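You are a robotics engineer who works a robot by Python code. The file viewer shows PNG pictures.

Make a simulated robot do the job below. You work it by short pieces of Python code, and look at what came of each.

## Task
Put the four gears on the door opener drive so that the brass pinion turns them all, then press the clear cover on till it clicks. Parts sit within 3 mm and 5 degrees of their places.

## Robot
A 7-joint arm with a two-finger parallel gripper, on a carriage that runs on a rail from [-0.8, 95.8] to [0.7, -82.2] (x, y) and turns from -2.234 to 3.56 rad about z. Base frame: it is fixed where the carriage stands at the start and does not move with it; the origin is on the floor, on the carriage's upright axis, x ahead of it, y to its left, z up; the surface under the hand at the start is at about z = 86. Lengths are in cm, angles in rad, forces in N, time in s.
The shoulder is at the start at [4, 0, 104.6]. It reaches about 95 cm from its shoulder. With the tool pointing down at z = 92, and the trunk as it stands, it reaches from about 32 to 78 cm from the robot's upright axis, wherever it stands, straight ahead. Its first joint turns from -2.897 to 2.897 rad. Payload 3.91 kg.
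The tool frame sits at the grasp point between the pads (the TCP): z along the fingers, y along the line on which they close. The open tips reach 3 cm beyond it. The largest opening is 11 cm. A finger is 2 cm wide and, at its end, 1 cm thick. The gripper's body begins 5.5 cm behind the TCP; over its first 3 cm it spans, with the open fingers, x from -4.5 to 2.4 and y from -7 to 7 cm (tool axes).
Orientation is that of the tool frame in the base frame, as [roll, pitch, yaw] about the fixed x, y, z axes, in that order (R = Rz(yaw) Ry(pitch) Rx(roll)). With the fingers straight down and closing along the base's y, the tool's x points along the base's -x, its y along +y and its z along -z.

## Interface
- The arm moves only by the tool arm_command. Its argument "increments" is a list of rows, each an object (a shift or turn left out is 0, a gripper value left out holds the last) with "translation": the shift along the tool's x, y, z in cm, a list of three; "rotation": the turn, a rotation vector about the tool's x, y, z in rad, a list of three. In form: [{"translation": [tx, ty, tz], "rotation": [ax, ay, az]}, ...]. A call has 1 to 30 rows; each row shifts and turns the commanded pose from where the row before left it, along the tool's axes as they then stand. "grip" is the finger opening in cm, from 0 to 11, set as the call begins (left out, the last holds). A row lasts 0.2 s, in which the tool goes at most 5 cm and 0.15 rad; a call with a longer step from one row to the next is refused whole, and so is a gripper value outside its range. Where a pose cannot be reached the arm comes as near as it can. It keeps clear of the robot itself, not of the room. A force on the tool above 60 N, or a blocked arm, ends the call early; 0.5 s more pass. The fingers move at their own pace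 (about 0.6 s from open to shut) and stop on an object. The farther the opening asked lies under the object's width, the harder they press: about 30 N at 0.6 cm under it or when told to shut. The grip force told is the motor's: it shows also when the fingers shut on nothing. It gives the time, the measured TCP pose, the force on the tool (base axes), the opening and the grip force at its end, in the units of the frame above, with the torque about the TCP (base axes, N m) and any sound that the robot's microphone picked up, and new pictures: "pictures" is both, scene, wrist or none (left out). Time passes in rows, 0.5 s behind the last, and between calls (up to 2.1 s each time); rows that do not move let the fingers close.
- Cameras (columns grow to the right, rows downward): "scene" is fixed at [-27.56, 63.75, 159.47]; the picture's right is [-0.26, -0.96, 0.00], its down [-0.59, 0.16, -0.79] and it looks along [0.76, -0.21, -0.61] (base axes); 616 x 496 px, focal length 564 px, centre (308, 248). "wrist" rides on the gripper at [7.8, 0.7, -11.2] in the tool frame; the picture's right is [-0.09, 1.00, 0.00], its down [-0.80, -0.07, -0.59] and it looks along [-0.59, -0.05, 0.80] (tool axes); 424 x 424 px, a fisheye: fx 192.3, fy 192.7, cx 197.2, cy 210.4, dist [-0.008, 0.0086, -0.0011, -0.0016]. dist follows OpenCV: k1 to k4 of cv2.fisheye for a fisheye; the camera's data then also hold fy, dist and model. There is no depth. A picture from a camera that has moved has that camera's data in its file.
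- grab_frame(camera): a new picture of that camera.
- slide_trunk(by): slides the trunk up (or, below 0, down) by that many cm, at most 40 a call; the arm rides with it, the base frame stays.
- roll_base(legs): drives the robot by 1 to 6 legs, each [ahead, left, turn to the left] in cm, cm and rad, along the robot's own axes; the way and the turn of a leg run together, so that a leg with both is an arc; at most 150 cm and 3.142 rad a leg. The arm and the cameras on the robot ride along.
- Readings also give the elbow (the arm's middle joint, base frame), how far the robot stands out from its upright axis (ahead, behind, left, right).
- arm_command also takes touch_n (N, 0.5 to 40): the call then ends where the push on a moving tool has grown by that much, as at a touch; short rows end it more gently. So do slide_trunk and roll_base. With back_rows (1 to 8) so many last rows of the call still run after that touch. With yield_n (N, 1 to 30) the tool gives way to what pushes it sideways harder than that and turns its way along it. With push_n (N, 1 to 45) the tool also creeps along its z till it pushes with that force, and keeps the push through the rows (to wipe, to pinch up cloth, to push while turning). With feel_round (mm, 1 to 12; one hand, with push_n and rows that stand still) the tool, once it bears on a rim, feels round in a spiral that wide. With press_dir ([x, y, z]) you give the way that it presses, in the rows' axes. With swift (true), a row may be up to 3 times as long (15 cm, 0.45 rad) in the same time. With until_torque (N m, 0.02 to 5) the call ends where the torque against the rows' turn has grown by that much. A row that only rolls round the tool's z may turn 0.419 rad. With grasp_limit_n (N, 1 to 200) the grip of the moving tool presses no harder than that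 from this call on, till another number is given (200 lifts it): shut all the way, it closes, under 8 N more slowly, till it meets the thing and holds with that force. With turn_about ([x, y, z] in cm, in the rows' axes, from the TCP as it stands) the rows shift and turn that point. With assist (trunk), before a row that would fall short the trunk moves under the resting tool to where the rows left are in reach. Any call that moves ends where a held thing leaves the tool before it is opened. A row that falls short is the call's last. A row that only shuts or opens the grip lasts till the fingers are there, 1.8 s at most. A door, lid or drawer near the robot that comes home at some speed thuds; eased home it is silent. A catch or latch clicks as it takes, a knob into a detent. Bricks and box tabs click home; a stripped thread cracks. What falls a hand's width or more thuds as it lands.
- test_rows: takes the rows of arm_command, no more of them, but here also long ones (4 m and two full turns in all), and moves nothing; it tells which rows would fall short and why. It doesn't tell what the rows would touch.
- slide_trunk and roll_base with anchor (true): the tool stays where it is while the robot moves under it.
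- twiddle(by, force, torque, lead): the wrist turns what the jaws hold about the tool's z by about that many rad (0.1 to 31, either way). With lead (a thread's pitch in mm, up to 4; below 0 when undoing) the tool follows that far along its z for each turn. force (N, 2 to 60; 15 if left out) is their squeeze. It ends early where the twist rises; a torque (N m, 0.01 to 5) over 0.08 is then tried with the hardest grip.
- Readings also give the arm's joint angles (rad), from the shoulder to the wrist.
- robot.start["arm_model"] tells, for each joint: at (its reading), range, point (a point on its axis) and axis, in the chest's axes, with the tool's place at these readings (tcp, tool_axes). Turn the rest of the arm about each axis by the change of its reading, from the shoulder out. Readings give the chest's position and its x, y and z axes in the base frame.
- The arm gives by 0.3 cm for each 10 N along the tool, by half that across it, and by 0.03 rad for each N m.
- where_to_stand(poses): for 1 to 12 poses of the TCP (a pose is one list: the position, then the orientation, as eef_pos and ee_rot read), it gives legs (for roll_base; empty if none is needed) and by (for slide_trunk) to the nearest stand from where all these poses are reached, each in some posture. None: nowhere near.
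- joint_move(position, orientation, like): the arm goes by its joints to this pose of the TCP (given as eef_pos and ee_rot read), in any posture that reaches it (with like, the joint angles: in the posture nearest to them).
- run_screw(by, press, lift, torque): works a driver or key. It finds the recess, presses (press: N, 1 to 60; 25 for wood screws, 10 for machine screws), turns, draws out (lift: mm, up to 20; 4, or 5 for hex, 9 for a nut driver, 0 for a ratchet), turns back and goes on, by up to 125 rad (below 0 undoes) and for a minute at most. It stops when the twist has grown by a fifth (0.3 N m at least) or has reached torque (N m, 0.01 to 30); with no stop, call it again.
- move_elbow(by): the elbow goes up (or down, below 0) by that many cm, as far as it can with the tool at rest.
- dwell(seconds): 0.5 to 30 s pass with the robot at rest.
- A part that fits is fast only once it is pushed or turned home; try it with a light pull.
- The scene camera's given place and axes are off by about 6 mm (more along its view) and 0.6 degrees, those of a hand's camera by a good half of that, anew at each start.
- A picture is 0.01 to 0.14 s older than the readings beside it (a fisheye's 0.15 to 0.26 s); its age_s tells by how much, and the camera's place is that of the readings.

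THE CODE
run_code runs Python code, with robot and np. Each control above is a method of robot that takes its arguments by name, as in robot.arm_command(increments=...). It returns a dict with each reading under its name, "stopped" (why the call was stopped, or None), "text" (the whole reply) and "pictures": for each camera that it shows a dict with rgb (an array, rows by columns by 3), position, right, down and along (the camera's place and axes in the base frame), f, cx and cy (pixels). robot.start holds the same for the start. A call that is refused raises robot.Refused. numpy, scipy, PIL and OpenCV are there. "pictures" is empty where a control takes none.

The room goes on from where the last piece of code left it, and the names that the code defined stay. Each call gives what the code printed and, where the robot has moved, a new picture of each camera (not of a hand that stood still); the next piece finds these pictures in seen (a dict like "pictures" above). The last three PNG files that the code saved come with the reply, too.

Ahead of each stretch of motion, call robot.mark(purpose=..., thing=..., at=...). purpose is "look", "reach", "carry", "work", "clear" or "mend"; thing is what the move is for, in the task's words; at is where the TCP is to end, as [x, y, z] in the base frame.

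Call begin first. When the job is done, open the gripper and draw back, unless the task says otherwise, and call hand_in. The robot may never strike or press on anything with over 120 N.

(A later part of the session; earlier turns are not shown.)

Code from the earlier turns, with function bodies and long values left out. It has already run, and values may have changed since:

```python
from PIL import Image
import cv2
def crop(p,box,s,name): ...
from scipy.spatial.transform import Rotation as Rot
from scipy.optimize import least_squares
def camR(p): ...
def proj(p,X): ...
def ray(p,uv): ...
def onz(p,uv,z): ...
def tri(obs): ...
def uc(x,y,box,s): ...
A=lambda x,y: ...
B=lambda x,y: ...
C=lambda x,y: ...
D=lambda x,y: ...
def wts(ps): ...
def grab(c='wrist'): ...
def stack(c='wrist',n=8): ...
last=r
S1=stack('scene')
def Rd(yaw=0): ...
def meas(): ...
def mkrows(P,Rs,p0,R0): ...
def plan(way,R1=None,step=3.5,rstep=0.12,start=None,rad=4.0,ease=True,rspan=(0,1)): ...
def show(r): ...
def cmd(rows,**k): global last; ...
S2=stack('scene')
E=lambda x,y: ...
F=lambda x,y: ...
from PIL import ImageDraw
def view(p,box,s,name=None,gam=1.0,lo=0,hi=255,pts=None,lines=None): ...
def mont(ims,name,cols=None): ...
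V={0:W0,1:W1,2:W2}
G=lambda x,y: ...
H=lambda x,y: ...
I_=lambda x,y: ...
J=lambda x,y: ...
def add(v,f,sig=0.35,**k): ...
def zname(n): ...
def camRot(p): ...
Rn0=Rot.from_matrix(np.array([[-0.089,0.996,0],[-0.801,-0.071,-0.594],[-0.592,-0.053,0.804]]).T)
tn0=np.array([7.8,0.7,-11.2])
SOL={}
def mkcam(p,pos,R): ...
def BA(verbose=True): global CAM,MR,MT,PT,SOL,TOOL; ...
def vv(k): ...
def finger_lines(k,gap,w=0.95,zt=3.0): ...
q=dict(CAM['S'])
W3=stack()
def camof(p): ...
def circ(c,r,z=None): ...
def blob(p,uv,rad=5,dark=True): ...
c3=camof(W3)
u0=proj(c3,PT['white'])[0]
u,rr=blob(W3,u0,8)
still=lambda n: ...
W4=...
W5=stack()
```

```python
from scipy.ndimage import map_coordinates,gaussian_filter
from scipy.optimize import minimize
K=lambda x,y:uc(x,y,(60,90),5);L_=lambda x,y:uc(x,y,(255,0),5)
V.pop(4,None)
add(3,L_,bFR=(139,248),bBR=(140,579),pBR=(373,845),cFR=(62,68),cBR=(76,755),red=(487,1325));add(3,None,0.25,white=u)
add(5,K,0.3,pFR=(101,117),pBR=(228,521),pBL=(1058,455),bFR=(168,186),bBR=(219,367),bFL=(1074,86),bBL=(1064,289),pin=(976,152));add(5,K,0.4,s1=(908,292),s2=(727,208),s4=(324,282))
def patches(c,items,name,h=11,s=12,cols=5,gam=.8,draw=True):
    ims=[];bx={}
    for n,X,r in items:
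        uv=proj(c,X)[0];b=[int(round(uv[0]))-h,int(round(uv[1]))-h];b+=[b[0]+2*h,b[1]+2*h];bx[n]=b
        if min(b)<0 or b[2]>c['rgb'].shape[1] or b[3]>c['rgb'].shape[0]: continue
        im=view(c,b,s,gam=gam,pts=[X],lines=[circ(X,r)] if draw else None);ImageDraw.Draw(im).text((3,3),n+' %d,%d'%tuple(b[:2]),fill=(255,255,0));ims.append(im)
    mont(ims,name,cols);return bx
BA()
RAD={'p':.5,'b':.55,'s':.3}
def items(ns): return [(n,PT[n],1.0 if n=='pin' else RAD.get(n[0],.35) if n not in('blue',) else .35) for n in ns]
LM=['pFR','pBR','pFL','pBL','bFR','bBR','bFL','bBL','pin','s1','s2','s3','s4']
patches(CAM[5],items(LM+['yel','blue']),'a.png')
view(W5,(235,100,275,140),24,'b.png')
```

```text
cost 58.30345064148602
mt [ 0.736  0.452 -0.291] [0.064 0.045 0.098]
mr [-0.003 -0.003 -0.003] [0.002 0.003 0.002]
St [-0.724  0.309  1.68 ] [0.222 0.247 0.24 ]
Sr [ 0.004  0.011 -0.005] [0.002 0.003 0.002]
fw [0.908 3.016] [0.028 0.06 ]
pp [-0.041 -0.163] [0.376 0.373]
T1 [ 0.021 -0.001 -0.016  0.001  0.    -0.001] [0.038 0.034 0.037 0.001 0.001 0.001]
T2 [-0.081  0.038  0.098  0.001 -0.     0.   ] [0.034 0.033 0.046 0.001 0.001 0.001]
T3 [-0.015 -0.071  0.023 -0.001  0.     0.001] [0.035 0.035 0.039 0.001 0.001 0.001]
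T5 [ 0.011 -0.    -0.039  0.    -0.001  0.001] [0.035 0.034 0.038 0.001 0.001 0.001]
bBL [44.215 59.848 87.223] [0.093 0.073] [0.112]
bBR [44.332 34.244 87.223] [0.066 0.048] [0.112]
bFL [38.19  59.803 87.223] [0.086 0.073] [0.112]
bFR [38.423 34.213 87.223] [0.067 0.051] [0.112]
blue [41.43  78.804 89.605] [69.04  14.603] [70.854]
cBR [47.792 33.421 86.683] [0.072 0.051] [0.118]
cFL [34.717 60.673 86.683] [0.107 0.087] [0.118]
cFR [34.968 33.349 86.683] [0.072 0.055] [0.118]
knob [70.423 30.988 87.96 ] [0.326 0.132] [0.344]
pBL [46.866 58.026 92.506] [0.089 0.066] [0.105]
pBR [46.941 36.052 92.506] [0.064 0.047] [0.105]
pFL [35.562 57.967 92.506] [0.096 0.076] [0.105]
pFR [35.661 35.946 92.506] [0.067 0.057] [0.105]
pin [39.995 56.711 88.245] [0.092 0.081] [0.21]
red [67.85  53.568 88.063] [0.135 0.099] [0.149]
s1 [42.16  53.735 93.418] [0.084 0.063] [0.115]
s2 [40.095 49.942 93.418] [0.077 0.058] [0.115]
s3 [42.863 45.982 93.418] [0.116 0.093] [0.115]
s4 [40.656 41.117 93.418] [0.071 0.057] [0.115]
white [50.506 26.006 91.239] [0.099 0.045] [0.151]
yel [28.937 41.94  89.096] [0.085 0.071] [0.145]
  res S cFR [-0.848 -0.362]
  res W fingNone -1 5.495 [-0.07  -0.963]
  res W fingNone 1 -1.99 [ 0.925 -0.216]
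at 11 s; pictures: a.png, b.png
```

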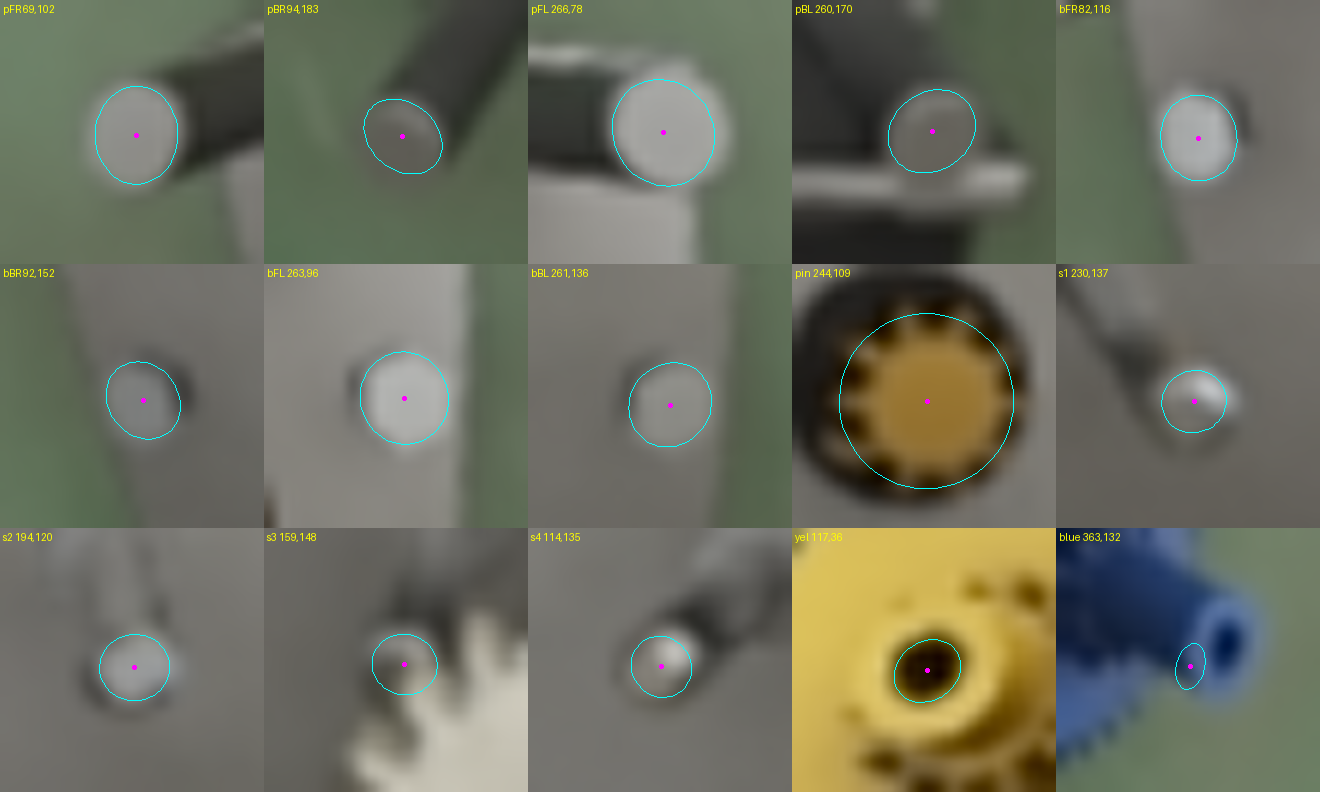

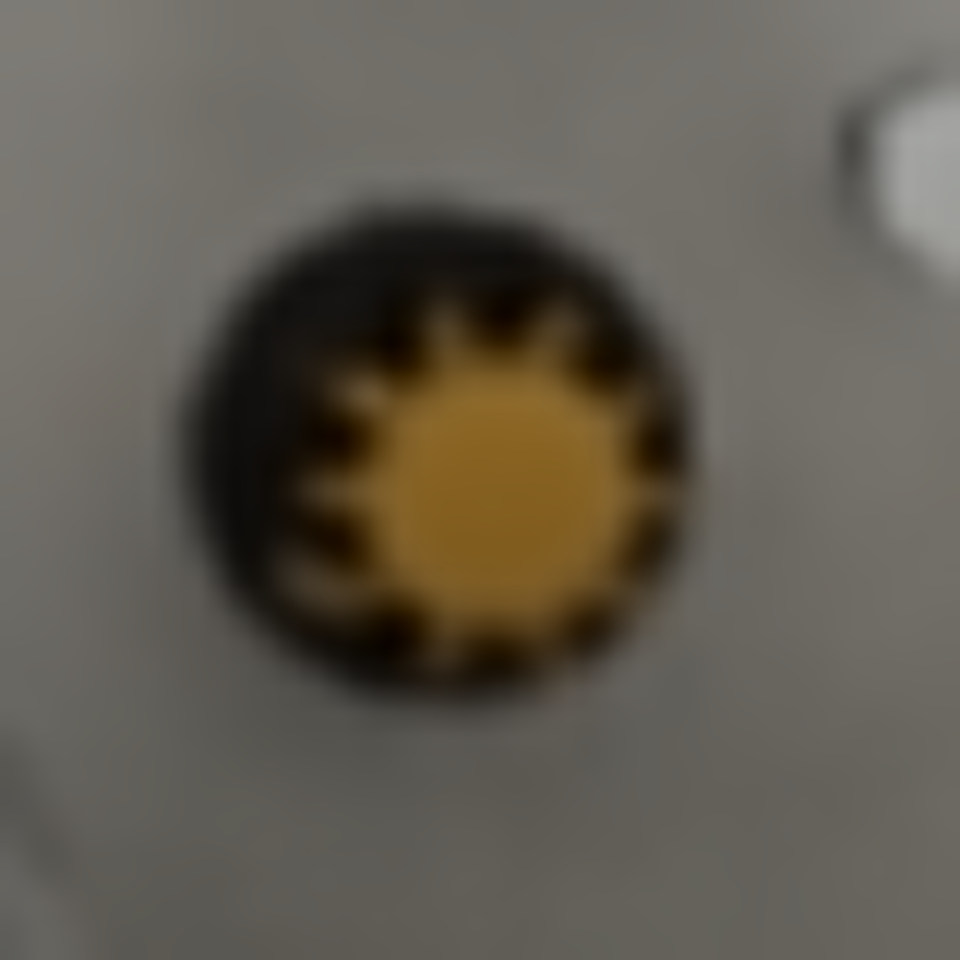

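```python
add(5,None,0.4,pFL=uc(669-528,131,(266,78),12),yel=uc(930-792,667-528,(117,36),12),blue=uc(1227-1056,646-528,(363,132),12));add(5,None,0.7,s3=uc(404-264,665-528,(159,148),12))
def rays(p,U,Vv):
    if p.get('model')=='fisheye':
        a=(U-p['cx'])/p['f'];b=(Vv-p['cy'])/p['fy'];td=np.maximum(np.hypot(a,b),1e-9);th=td;k=p['dist']
        for i in range(8): th=td/(1+k[0]*th**2+k[1]*th**4+k[2]*th**6+k[3]*th**8)
        d=np.stack([a/td*np.sin(th),b/td*np.sin(th),np.cos(th)],-1)
    else: d=np.stack([(U-p['cx'])/p['f'],(Vv-p['cy'])/p['f'],np.ones_like(U)],-1)
    return d@camR(p)
def fingermask(gap,shape=(424,424),hub=None):
    c=CAM['W'];m=np.zeros(shape,np.uint8)
    for sy in(-1,1):
        for (t,z1) in((1.1,3.05),(1.8,1.0)):
            P=[[x,sy*(gap/2+y),z] for x in(-1.05,1.05) for y in(0,t) for z in(-5,-2,z1)]
            cv2.fillConvexPoly(m,cv2.convexHull(np.round(proj(c,P)).astype(np.int32)),1)
    m[238:]=1
    if gap<2: cv2.fillConvexPoly(m,cv2.convexHull(np.round(proj(c,[[x,y,z] for x in(-1,1) for y in(-1,1) for z in(-5,3)])).astype(np.int32)),1)
    return cv2.dilate(m,np.ones((5,5),np.uint8))>0
def gearfit(c,X,N,free='xy',h=0.5,mod=.18,excl=None,ph0=None,arc=None,name=None,hubh=0,nh=2,zoom=8):
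    X=np.array(X,float);rt=mod*(N/2+1);rr=mod*(N/2-1.25)
    b=proj(c,circ(X,rt+.7));x0,y0=np.maximum(np.floor(b.min(0)).astype(int),0);x1,y1=np.ceil(b.max(0)).astype(int);ss=3
    Vv,U=np.mgrid[0:(y1-y0)*ss,0:(x1-x0)*ss];U=(U+.5)/ss-.5+x0;Vv=(Vv+.5)/ss-.5+y0
    d=rays(c,U,Vv);o=c['position'];sl=d[...,:2]/d[...,2:];img=c['avg'][y0:y1,x0:x1]
    def pol(X,z):
        q=o[:2]+sl*(z-o[2])-X[:2];return np.hypot(q[...,0],q[...,1]),np.arctan2(q[...,1],q[...,0])
    r,a=pol(X,X[2]);r=r[1::3,1::3];a=a[1::3,1::3];m=(r>rr-.3)&(r<rt+.3)
    if excl is not None:m&=~excl[y0:y1,x0:x1]
    for z in np.arange(0.5,hubh+.01,.25): m&=pol(X,X[2]+z)[0][1::3,1::3]>1.0
    if arc: m&=np.abs((a-arc[0]+np.pi)%(2*np.pi)-np.pi)<arc[1]
    Bs=np.array([np.ones(m.sum())]+[f(k*a[m]) for k in range(1,nh+1) for f in(np.cos,np.sin)]).T
    sg=lambda t:np.clip(t/.04+.5,0,1)
    def msk(X,z,ph,dr):
        r,a=pol(X,z);t=np.abs((a-ph+np.pi/N)%(2*np.pi/N)-np.pi/N)*r
        w=np.interp(r,[rr+dr,rr+dr+.22,rt+dr],[.125,.105,.04])
        return np.maximum(sg(rr+dr-r),sg(w-t)*sg(rt+dr-r))
    def unp(v):
        Y=X.copy()
        for i,k in enumerate(free):Y['xyz'.index(k)]+=v[2+i]
        return Y
    def f(v,out=False):
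        Y=unp(v);top=msk(Y,Y[2],v[0],v[1]);al=np.maximum(top,np.maximum(msk(Y,Y[2]-h/2,v[0],v[1]),msk(Y,Y[2]-h,v[0],v[1])))
        bl=lambda q:gaussian_filter(q,.75*ss)[1::3,1::3][m][:,None]
        M=np.c_[Bs,Bs*bl(top),Bs[:,:3]*bl(al-top),(r[m]-rr)[:,None]*(1-bl(al))];fit=M@np.linalg.lstsq(M,img[m],rcond=None)[0]
        return fit if out else (fit-img[m]).ravel()
    z=[0.]*(1+len(free))
    if ph0 is None: ph0=min(np.arange(8)/8*2*np.pi/N,key=lambda p:(f([p]+z)**2).sum())
    def jac(v):
        return np.array([(f(v+e)-f(v-e))/(2*e.sum()) for e in np.diag([.003]+[.01]*len(z))]).T
    s=least_squares(f,np.array([ph0]+z),jac=jac,loss='soft_l1',f_scale=10,max_nfev=25)
    Y=unp(s.x);ph=s.x[0]%(2*np.pi/N)
    print('N',N,'centre',Y,'phase %.4f (%.2f pitch) dr %.3f rms %.1f'%(ph,ph*N/2/np.pi,s.x[1],np.sqrt((s.fun**2).mean())))
    if name:
        im2=img*.4;im2[m]=f(s.x,True);Image.fromarray(np.clip(cv2.resize(np.concatenate([img,im2],1),None,fx=zoom,fy=zoom,interpolation=cv2.INTER_CUBIC),0,255).astype(np.uint8)).save(name)
    return Y,ph
BA(False)
w=PT['white'];print(w,PT['blue'])
for k in(2,3):
    gearfit(CAM[k],[w[0],w[1],86.7],30,'yz',excl=fingermask(3.98),hubh=4.7,name='a.png')
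c4=dict(CAM[3]);c4['avg']=W4['avg']
gearfit(c4,[w[0],w[1],86.7],30,'yz',excl=fingermask(1.46))
t5,R5=TOOL[5];t3,R3=TOOL[3]
g5=t5+R5.apply(R3.inv().apply(np.array([w[0],w[1],86.7])-t3));print(g5)
gearfit(CAM[5],g5,30,'yz',excl=fingermask(1.46),name='b.png')
gearfit(CAM[5],PT['pin'],10,'xy',h=.7,nh=1,name='c.png',zoom=16)
gearfit(CAM[1],PT['pin'],10,'xy',h=.7,nh=1)
```

```text
[50.508 26.009 91.239] [40.84  78.691 90.256]
N 30 centre [50.508 26.016 86.699] phase 0.1855 (0.89 pitch) dr -0.007 rms 23.5
N 30 centre [50.508 26.026 87.258] phase 0.0052 (0.02 pitch) dr 0.092 rms 14.5
N 30 centre [50.508 25.996 87.326] phase 0.0035 (0.02 pitch) dr 0.069 rms 13.2
[44.058 48.388 96.679]
N 30 centre [44.058 48.493 96.936] phase 0.1356 (0.65 pitch) dr -0.191 rms 21.1
N 10 centre [39.999 56.763 88.244] phase 0.3027 (0.48 pitch) dr 0.105 rms 10.1
N 10 centre [39.993 56.707 88.244] phase 0.3966 (0.63 pitch) dr 0.137 rms 5.3
at 11 s; pictures: a.png, b.png, c.png
```

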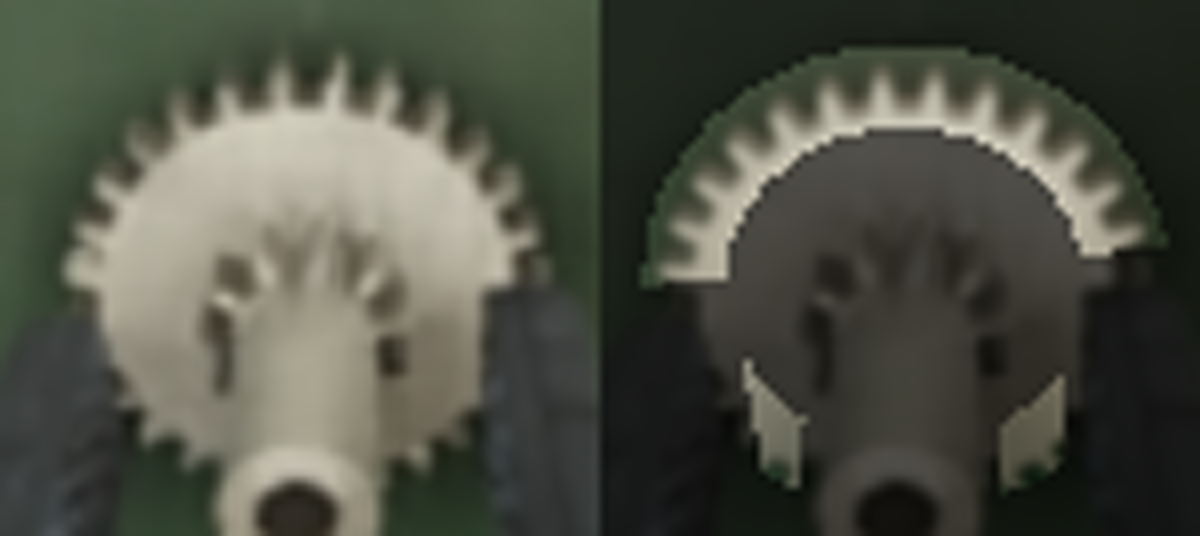

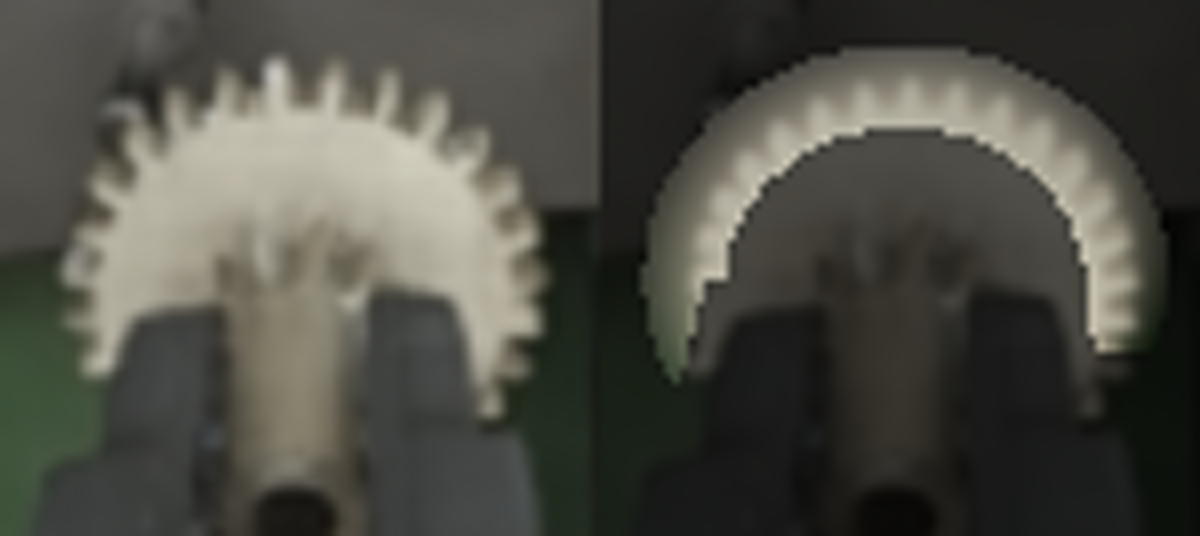

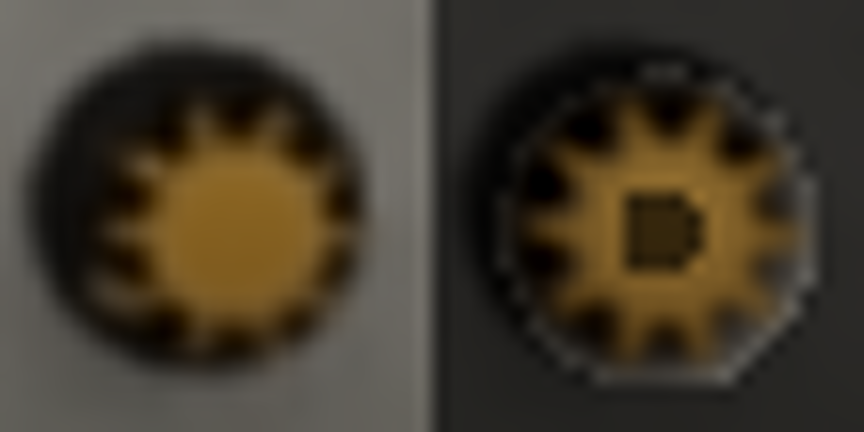

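```python
def polar(c,X,rs,n=720):
    a=np.arange(n)/n*2*np.pi;P=np.array([np.c_[X[0]+r*np.cos(a),X[1]+r*np.sin(a),np.full(n,X[2])] for r in rs]).reshape(-1,3)
    uv=proj(c,P);return np.stack([map_coordinates(c['avg'][...,k],[uv[:,1],uv[:,0]],order=3) for k in range(3)],-1).reshape(len(rs),n,3)
def count(c,X,r0,r1,ch=0,lo=8):
    p=polar(c,X,np.linspace(r0,r1,5))[...,ch].mean(0);Fq=np.fft.rfft(p);k=np.argsort(-np.abs(Fq[lo:70]))[:3]+lo
    return [(int(n),round(abs(Fq[n])/360,1),round((-np.angle(Fq[n])/2/np.pi)%1,2)) for n in k]
def topview(c,X,half,s=100):
    g=(np.arange(int(2*half*s))+.5)/s-half;Xg,Yg=np.meshgrid(g,g,indexing='ij');uv=proj(c,np.c_[X[0]+Xg.ravel(),X[1]+Yg.ravel(),np.full(Xg.size,X[2])])
    return Image.fromarray(np.clip(np.stack([map_coordinates(c['avg'][...,k],[uv[:,1],uv[:,0]],order=3) for k in range(3)],-1).reshape(len(g),len(g),3),0,255).astype(np.uint8))
for z in(86.6,86.8,87.0):
    print(z,count(CAM[2],[w[0],w[1],z],2.55,2.8),count(CAM[3],[w[0],w[1],z],2.55,2.8))
y=PT['yel'];b_=PT['blue'];rd=PT['red']
print('yel',count(CAM[5],[y[0],y[1],86.7],3.4,3.65),count(CAM[5],[y[0],y[1],87.6],1.1,1.4))
print('blue',count(CAM[5],[b_[0],b_[1],86.7],3.0,3.25,2))
cs=dict(CAM['S']);cs['avg']=S1['avg']
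print('blue',count(cs,[b_[0],b_[1],86.7],3.0,3.25,2),'red',count(cs,[rd[0],rd[1],86.7],3.8,4.05,0,20))
mont([topview(CAM[2],[w[0],w[1],86.8],4,70),topview(CAM[5],[y[0],y[1],86.8],4,70)],'a.png')
```

```text
86.6 [(28, np.float64(29.4), np.float64(0.03)), (27, np.float64(20.1), np.float64(0.49)), (29, np.float64(8.3), np.float64(0.19))] [(28, np.float64(17.1), np.float64(0.05)), (27, np.float64(16.3), np.float64(0.55)), (26, np.float64(10.0), np.float64(0.06))]
86.8 [(28, np.float64(34.4), np.float64(0.03)), (29, np.float64(11.0), np.float64(0.38)), (27, np.float64(8.9), np.float64(0.4))] [(28, np.float64(23.5), np.float64(0.05)), (12, np.float64(9.8), np.float64(0.32)), (16, np.float64(9.6), np.float64(0.29))]
87.0 [(28, np.float64(27.7), np.float64(0.04)), (29, np.float64(20.2), np.float64(0.46)), (27, np.float64(9.9), np.float64(0.15))] [(28, np.float64(16.7), np.float64(0.03)), (29, np.float64(15.8), np.float64(0.53)), (12, np.float64(13.4), np.float64(0.31))]
yel [(36, np.float64(33.6), np.float64(0.42)), (35, np.float64(8.4), np.float64(0.35)), (37, np.float64(4.5), np.float64(0.69))] [(12, np.float64(17.8), np.float64(0.37)), (11, np.float64(5.8), np.float64(0.31)), (13, np.float64(5.7), np.float64(0.58))]
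blue [(31, np.float64(4.8), np.float64(0.67)), (8, np.float64(3.1), np.float64(0.06)), (11, np.float64(2.4), np.float64(0.6))]
blue [(32, np.float64(9.0), np.float64(0.37)), (31, np.float64(8.6), np.float64(0.85)), (17, np.float64(5.8), np.float64(0.14))] red [(40, np.float64(3.2), np.float64(0.73)), (41, np.float64(2.5), np.float64(0.21)), (30, np.float64(2.3), np.float64(0.72))]
at 11 s; pictures: a.png
```

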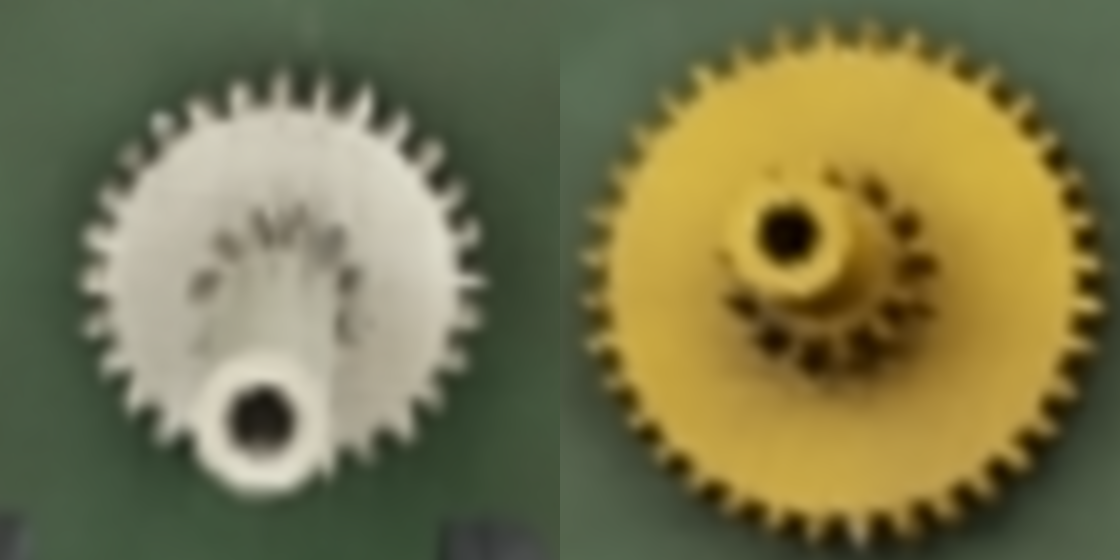

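```python
for k in(2,3):
    gearfit(CAM[k],[w[0],w[1],86.9],28,'yz',excl=fingermask(3.98),hubh=4.4,mod=.2,h=.6)
gearfit(c4,[w[0],w[1],86.9],28,'yz',excl=fingermask(1.46),mod=.2,h=.6)
gearfit(CAM[5],g5+[0,0,.2],28,'yz',excl=fingermask(1.46),mod=.2,h=.6)
gearfit(CAM[5],PT['pin'],10,'xy',h=.7,nh=1,mod=.2)
gearfit(CAM[5],[y[0],y[1],86.9],36,'xy',h=.6,mod=.2)
gearfit(CAM[1],[y[0],y[1],86.9],36,'xy',h=.6,mod=.2)
print(count(CAM[3],[w[0],w[1],87.7],1.05,1.3),count(CAM[2],[w[0],w[1],87.7],1.05,1.3))
def shaftlines(zb=86.8,hs=(.3,1.1,1.9,2.7),zt=93.3):
    L=[]
    for i in range(4):
        s=PT['s%d'%(i+1)];L+=[circ(s,.7,zb),circ(s,.7,zb+hs[i]),circ(s,.35,zt)]
    L+=[circ(PT['pin'],1.4,zb+.2)]
    for n in LM[:4]:L+=[circ(PT[n],.55,zb)]
    return L
view(CAM[5],(115,100,275,165),9,'a.png',lo=20,hi=170,lines=shaftlines())
view(CAM[5],(115,100,275,165),9,'b.png',lo=40,hi=160)
mont([view(cs,(230,280,345,350),11,lo=0,hi=170,lines=shaftlines()),view(CAM[2],(265,55,395,135),10,lo=0,hi=200,lines=shaftlines())],'c.png',1)
```

```text
N 28 centre [50.508 26.045 86.896] phase 0.0120 (0.05 pitch) dr -0.076 rms 9.8
N 28 centre [50.508 26.022 86.885] phase 0.0126 (0.06 pitch) dr -0.066 rms 10.6
N 28 centre [50.508 25.991 86.911] phase 0.0114 (0.05 pitch) dr -0.074 rms 10.4
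N 28 centre [44.058 48.378 96.873] phase 0.0117 (0.05 pitch) dr -0.066 rms 13.1
N 10 centre [39.996 56.76  88.244] phase 0.3030 (0.48 pitch) dr 0.028 rms 10.8
N 36 centre [28.968 42.022 86.9  ] phase 0.0740 (0.42 pitch) dr -0.023 rms 7.6
N 36 centre [28.922 41.977 86.9  ] phase 0.0695 (0.40 pitch) dr 0.029 rms 6.5
[(10, np.float64(11.6), np.float64(0.6)), (9, np.float64(9.8), np.float64(0.07)), (11, np.float64(5.3), np.float64(0.08))] [(8, np.float64(10.7), np.float64(0.32)), (9, np.float64(9.4), np.float64(0.18)), (13, np.float64(6.0), np.float64(0.47))]
at 11 s; pictures: a.png, b.png, c.png
```

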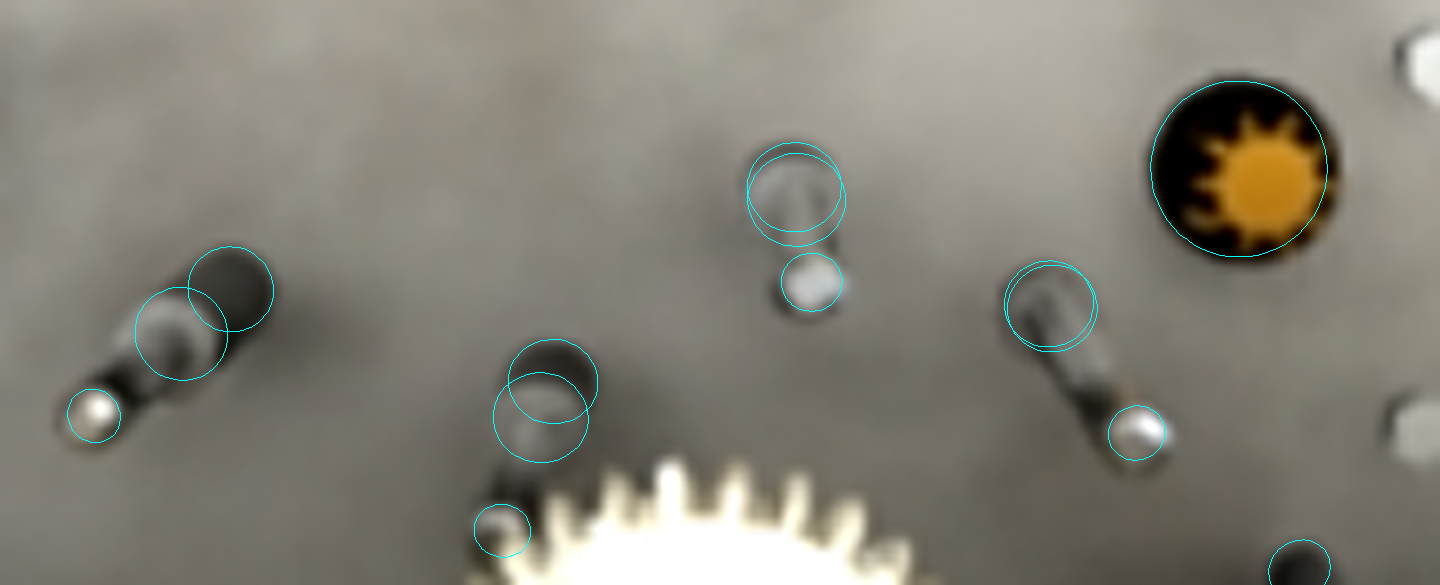

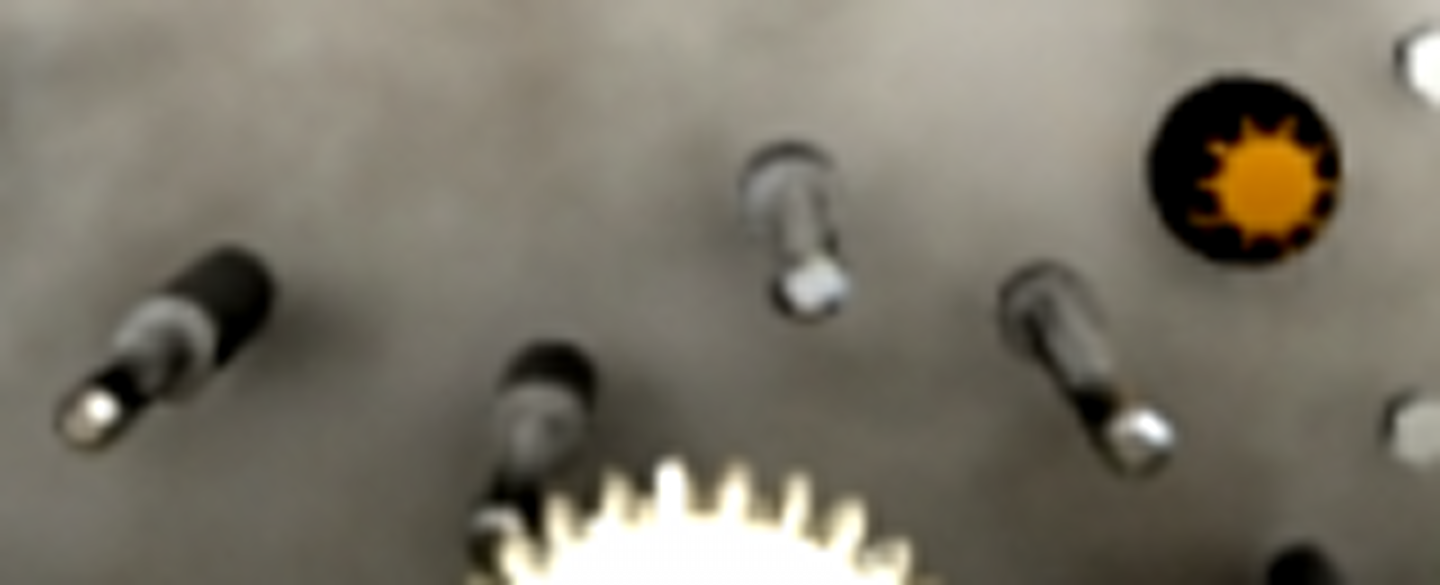

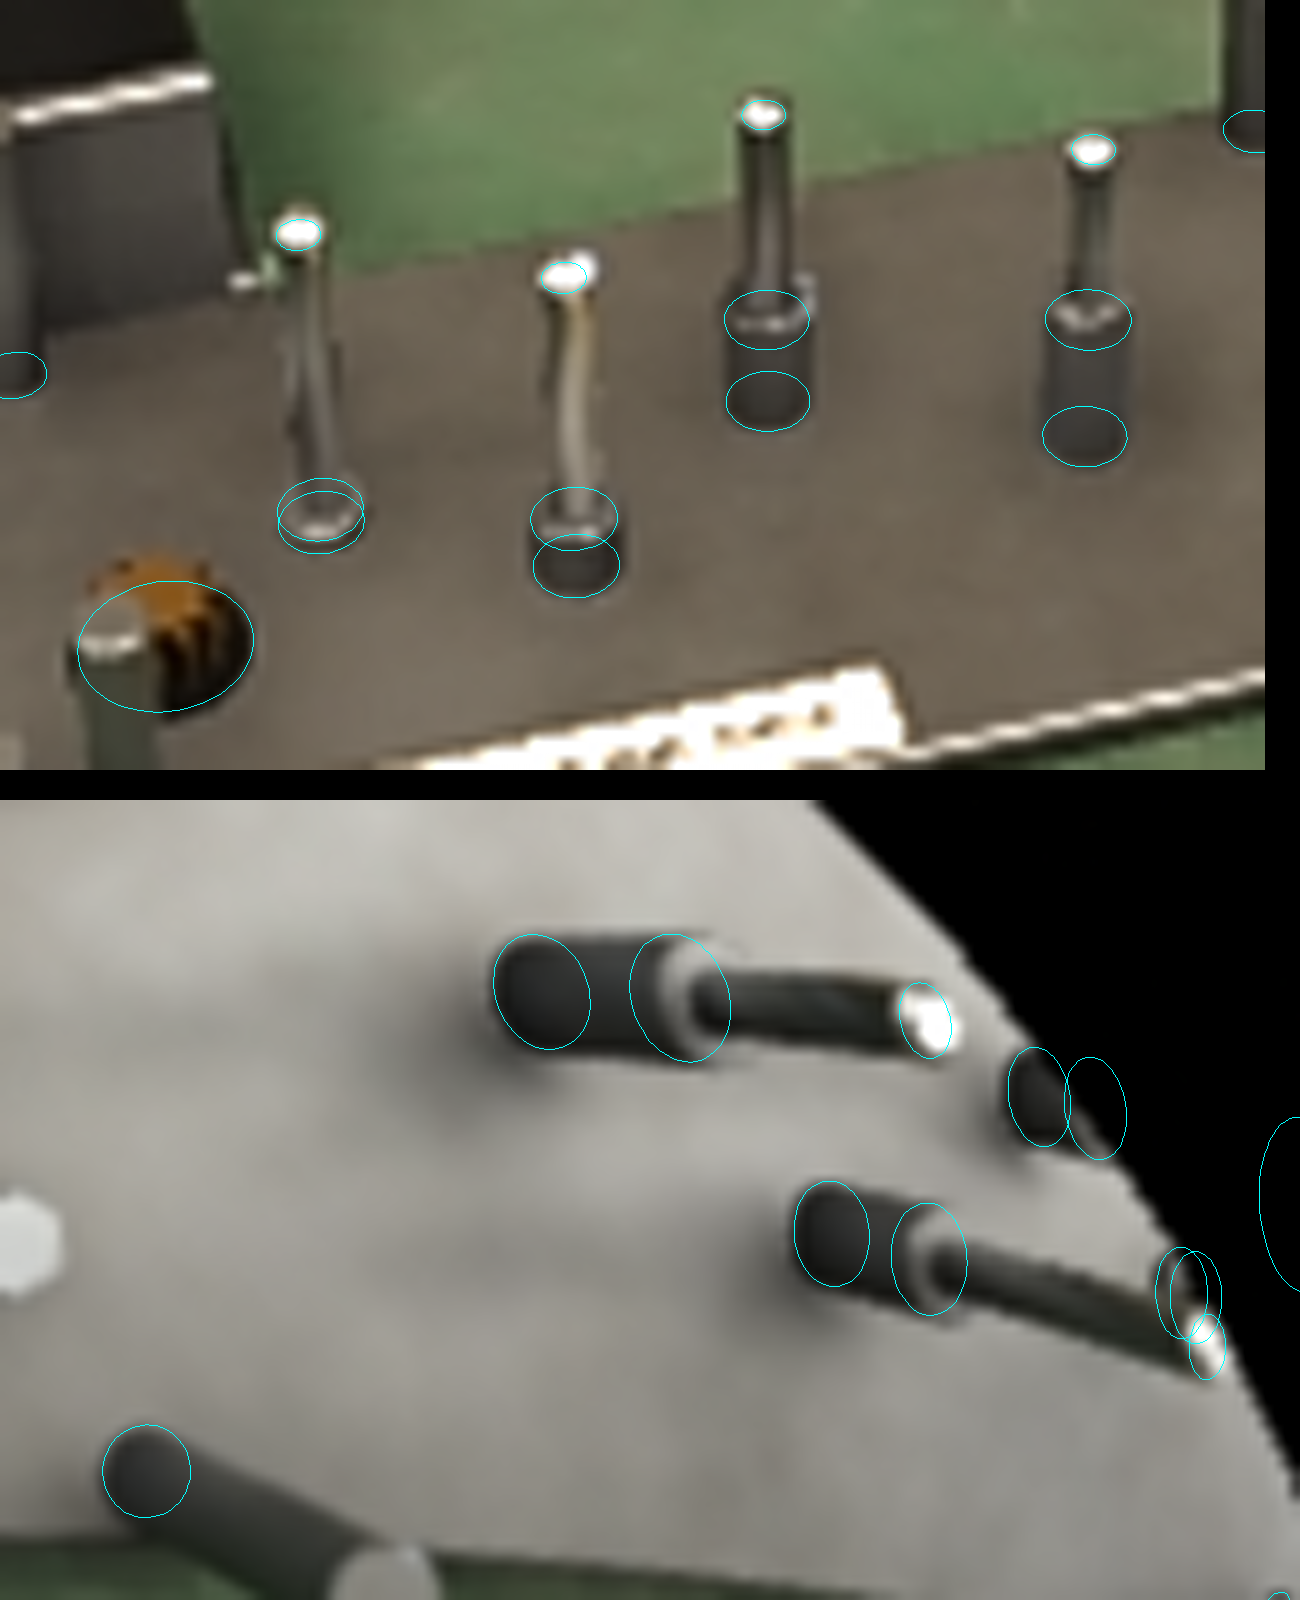

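```python
MAP={k:v.copy() for k,v in PT.items()}
for n,q in dict(s1=(42.22,53.69),s2=(40.12,49.87),s3=(42.90,45.92),s4=(40.69,41.11),pin=(40.01,56.77)).items(): MAP[n][:2]=q
def circfit(c,X,r,rng=.3):
    X=np.array(X,float);img=c['avg']**.7*5;a=np.arange(36)/36*2*np.pi;e=np.c_[np.cos(a),np.sin(a),0*a]
    def sc(d):
        Y=X+[d[0],d[1],0];v=[]
        for rr in(r-.09,r+.09):
            uv=proj(c,Y+e*rr);v.append(np.stack([map_coordinates(img[...,k],[uv[:,1],uv[:,0]],order=1) for k in range(3)],-1))
        dv=v[1]-v[0];dv=dv+2*(dv-dv.mean(1,keepdims=True))
        return -np.sum((np.linalg.norm(dv,axis=1)+3)**.6)
    g=np.arange(-rng,rng+.01,.06);d=min(((x,y) for x in g for y in g),key=sc)
    s=minimize(sc,d,method='Nelder-Mead',options=dict(initial_simplex=np.array(d)+[[0,0],[.03,0],[0,.03]],xatol=.003))
    return X+[s.x[0],s.x[1],0]
RC={'p':.57,'b':.52}
for n in LM[:8]: print(n,(circfit(CAM[5],MAP[n],RC[n[0]])-MAP[n])[:2])
def locate(p,names,extra=[],name='a.png'):
    c=camof(p);t0,R0=c['T'];ob=[(MAP[n],proj(c,circfit(c,MAP[n],RC[n[0]]))[0],.4) for n in names]+extra
    def cam(x):
        t=t0+x[:3];R=Rot.from_rotvec(x[3:])*R0;q=mkcam(c,t+R.apply(MT),R*MR);q['T']=(t,R);return q
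    f=lambda x:np.r_[x[:3]/.05,x[3:]/.0013,np.concatenate([(proj(cam(x),X)[0]-uv)/s for X,uv,s in ob])]
    s=least_squares(f,np.zeros(6),loss='soft_l1',f_scale=1.5,x_scale=[.05]*3+[.001]*3);q=cam(s.x)
    print('tool',q['T'][0],'tilt',(q['T'][1]*Rd(0).inv()).as_rotvec(),'corr',s.x[:3],'res',s.fun[6:]*.4)
    if name: patches(q,[(n,MAP[n],RC.get(n[0],.4) if n!='pin' else .8) for n in LM],name)
    return q
robot.mark(purpose="carry",thing="white gear",at=[42.16,53.68,92.6])
cmd(plan([[42.16,53.68,100.0]],Rd(0.046),step=2,start=TOOL[5]))
W6=stack();V[6]=W6
c6=locate(W6,LM[:8])
```

```text
pFR [-0.01  -0.024]
pBR [ 0.007 -0.036]
pFL [-0.078  0.033]
pBL [0.023 0.023]
bFR [-0.038 -0.026]
bBR [ 0.063 -0.093]
bFL [0.024 0.063]
bBL [0.019 0.045]
t 12.1 pos [42.18, 53.8, 100.02] rot [-3.137, 0.002, -3.099] F [0.7, 0.3, 0.0] T [-0.01, 0.03, -0.04] gap 1.47 30.3 stopped None
    joint angles: [-0.414, 0.29, 0.155, 1.96, -0.063, 0.895, 0.553]
    joints allow a turn about the tool's z of: [2.618, -4.538]
tool [42.209 53.632 99.976] tilt [-0.005 -0.002  0.043] corr [ 0.053 -0.125 -0.005] res [-0.135  0.113  0.017  0.033  0.094  0.826 -0.087 -0.032  0.07   0.271  0.023  0.016 -0.26  -0.496 -0.306 -0.282]
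at 12 s; pictures: scene, wrist, a.png
```

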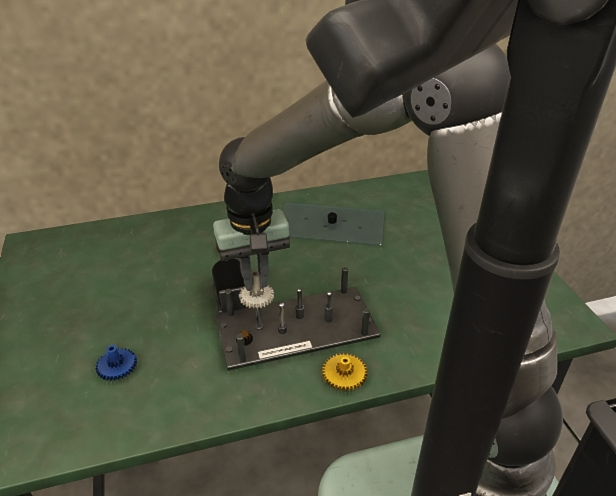

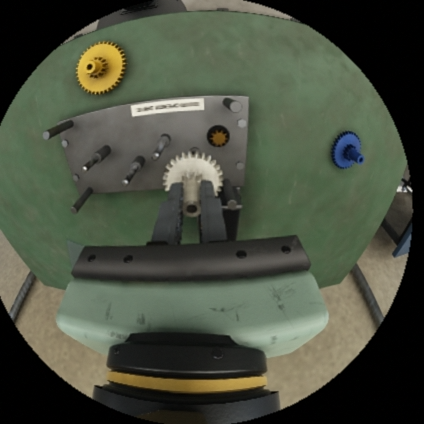

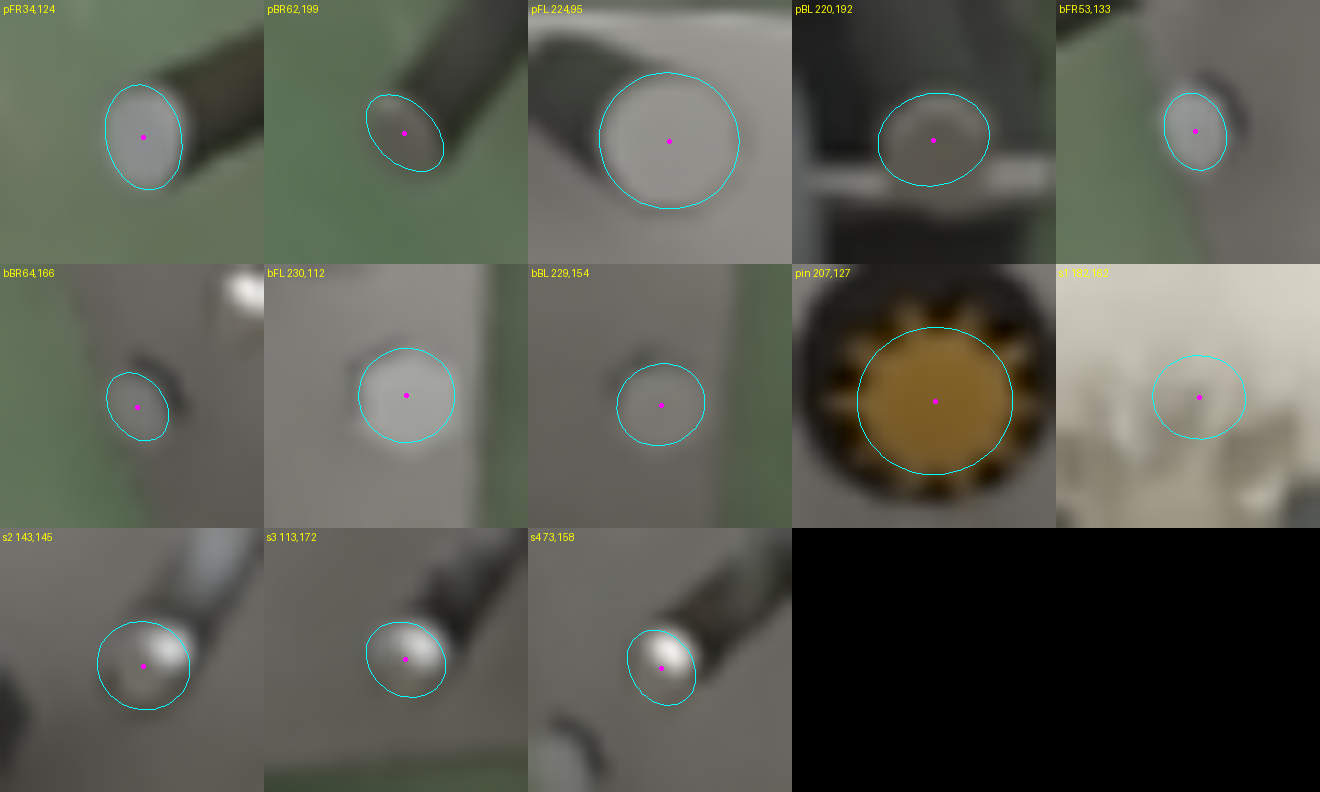

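```python
rows=plan([[42.18,53.69,99.5]],Rd(0.046),step=.5,start=c6['T'],ease=False)+[{'translation':[0,0,.45]}]*16
cmd(rows,touch_n=6)
W7=stack();S7=stack('scene')
mont([view(W7,(130,120,260,240),6),view(S7,(215,270,315,370),7)],'a.png')
```

```text
t 13.2 pos [42.13, 53.68, 99.3] rot [-3.138, -0.003, -3.097] F [-1.5, 0.4, 1.0] T [0.02, 0.1, 0.02] gap 1.47 30.3 stopped stopped in row 3: the force on the tool changed by as much as was asked; the commanded pose now lies on the row's line, as far along as the tool got
    joint angles: [-0.414, 0.298, 0.157, 1.965, -0.059, 0.887, 0.552]
    joints allow a turn about the tool's z of: [2.618, -4.363]
    stopped in row 3: the force on the tool changed by as much as was asked; the commanded pose now lies on the row's line, as far along as the tool got
at 13 s; pictures: scene, wrist, a.png
```

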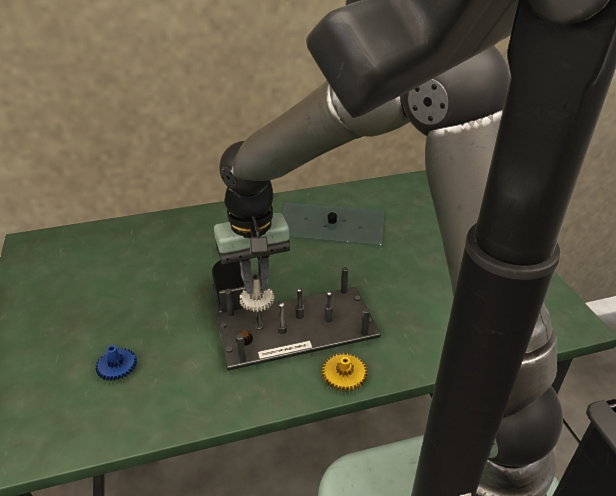

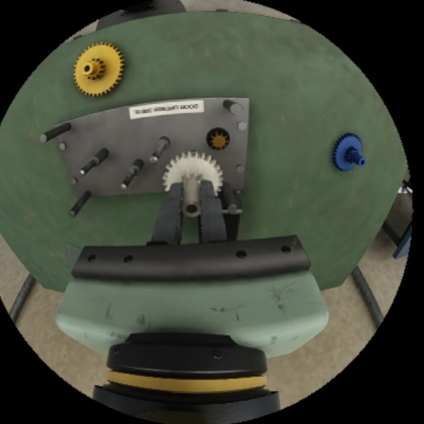

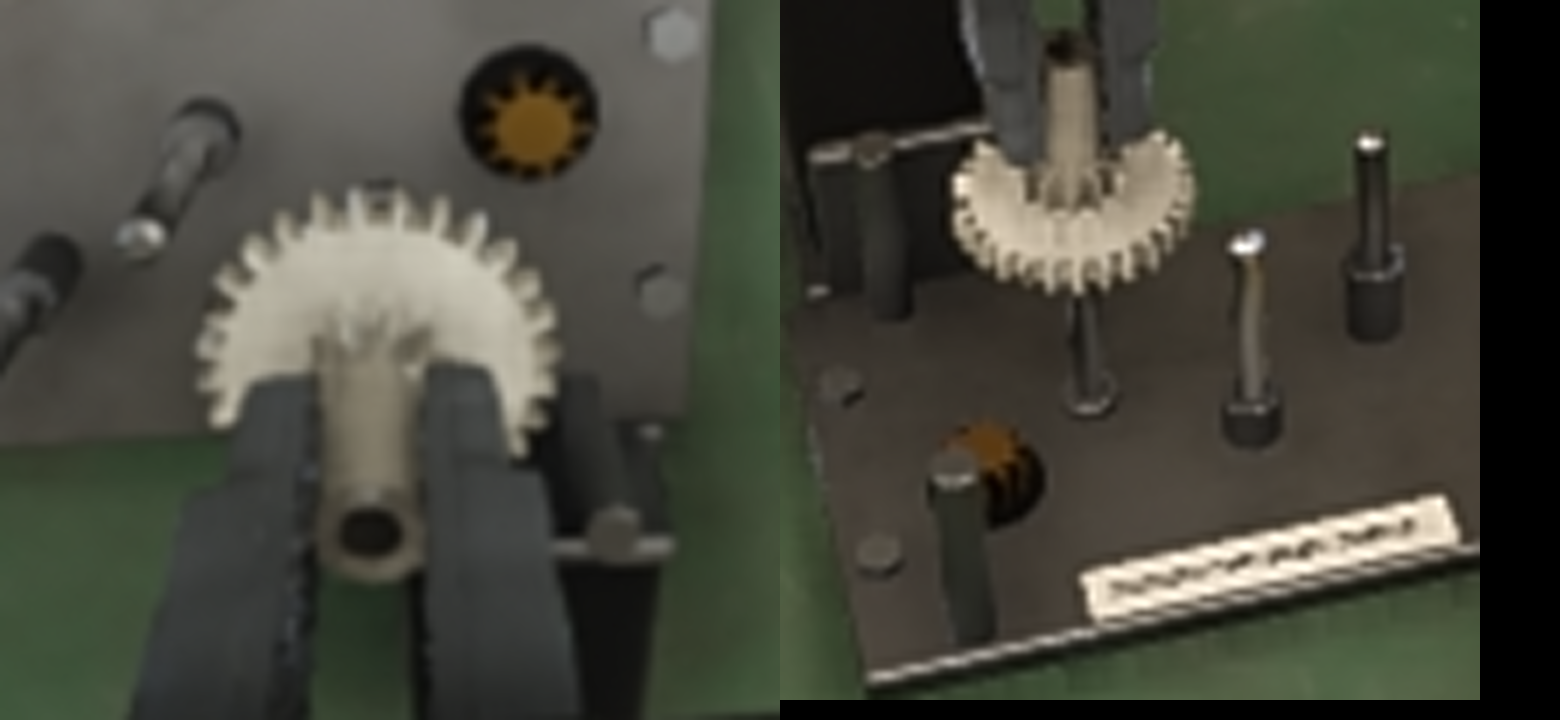

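```python
def dwell(s=0.5):
    global last
    last=robot.dwell(seconds=s);show(last)
dwell()
c7=locate(W7,LM[:8],name=None)
t7,R7=c7['T'];gl=R3.inv().apply(np.array([w[0],25.99,86.9])-t3);print(gl,t7+R7.apply(gl))
gearfit(c7,t7+R7.apply(gl),28,'xy',excl=fingermask(1.46),mod=.2,h=.6)
print(blob(W7,u0,8),blob(W6,u0,8))
view(c7,(130,120,260,200),10,'a.png',lines=[circ(MAP[n],.7,86.8) for n in('s1','s2','s3')]+[circ(MAP['pin'],1.5,86.9)],lo=20,hi=200)
```

```text
t 13.8 pos [42.17, 53.67, 99.34] rot [-3.14, -0.003, -3.097] F [-2.4, 0.5, 1.1] T [0.06, 0.09, 0.01] gap 1.47 29.9 stopped None
    mean force: [-2.22, 0.87, 0.52]
    joint angles: [-0.412, 0.298, 0.157, 1.963, -0.059, 0.887, 0.55]
tool [42.08  53.663 99.329] tilt [-0.003  0.004  0.044] corr [-0.049 -0.034 -0.   ] res [-0.148  0.144 -1.107 -0.248  0.101  1.025 -0.078 -0.259 -0.051  0.22   0.078 -0.272  0.108 -0.455  0.033 -0.248]
[-0.052  0.01   4.735] [42.114 53.659 94.594]
N 28 centre [42.098 53.659 94.594] phase 0.0516 (0.23 pitch) dr -0.070 rms 11.0
(array([191.137, 208.375]), np.float64(4.699960812326444)) (array([191.149, 208.359]), np.float64(4.699133251022414))
at 14 s; pictures: scene, wrist, a.png
```

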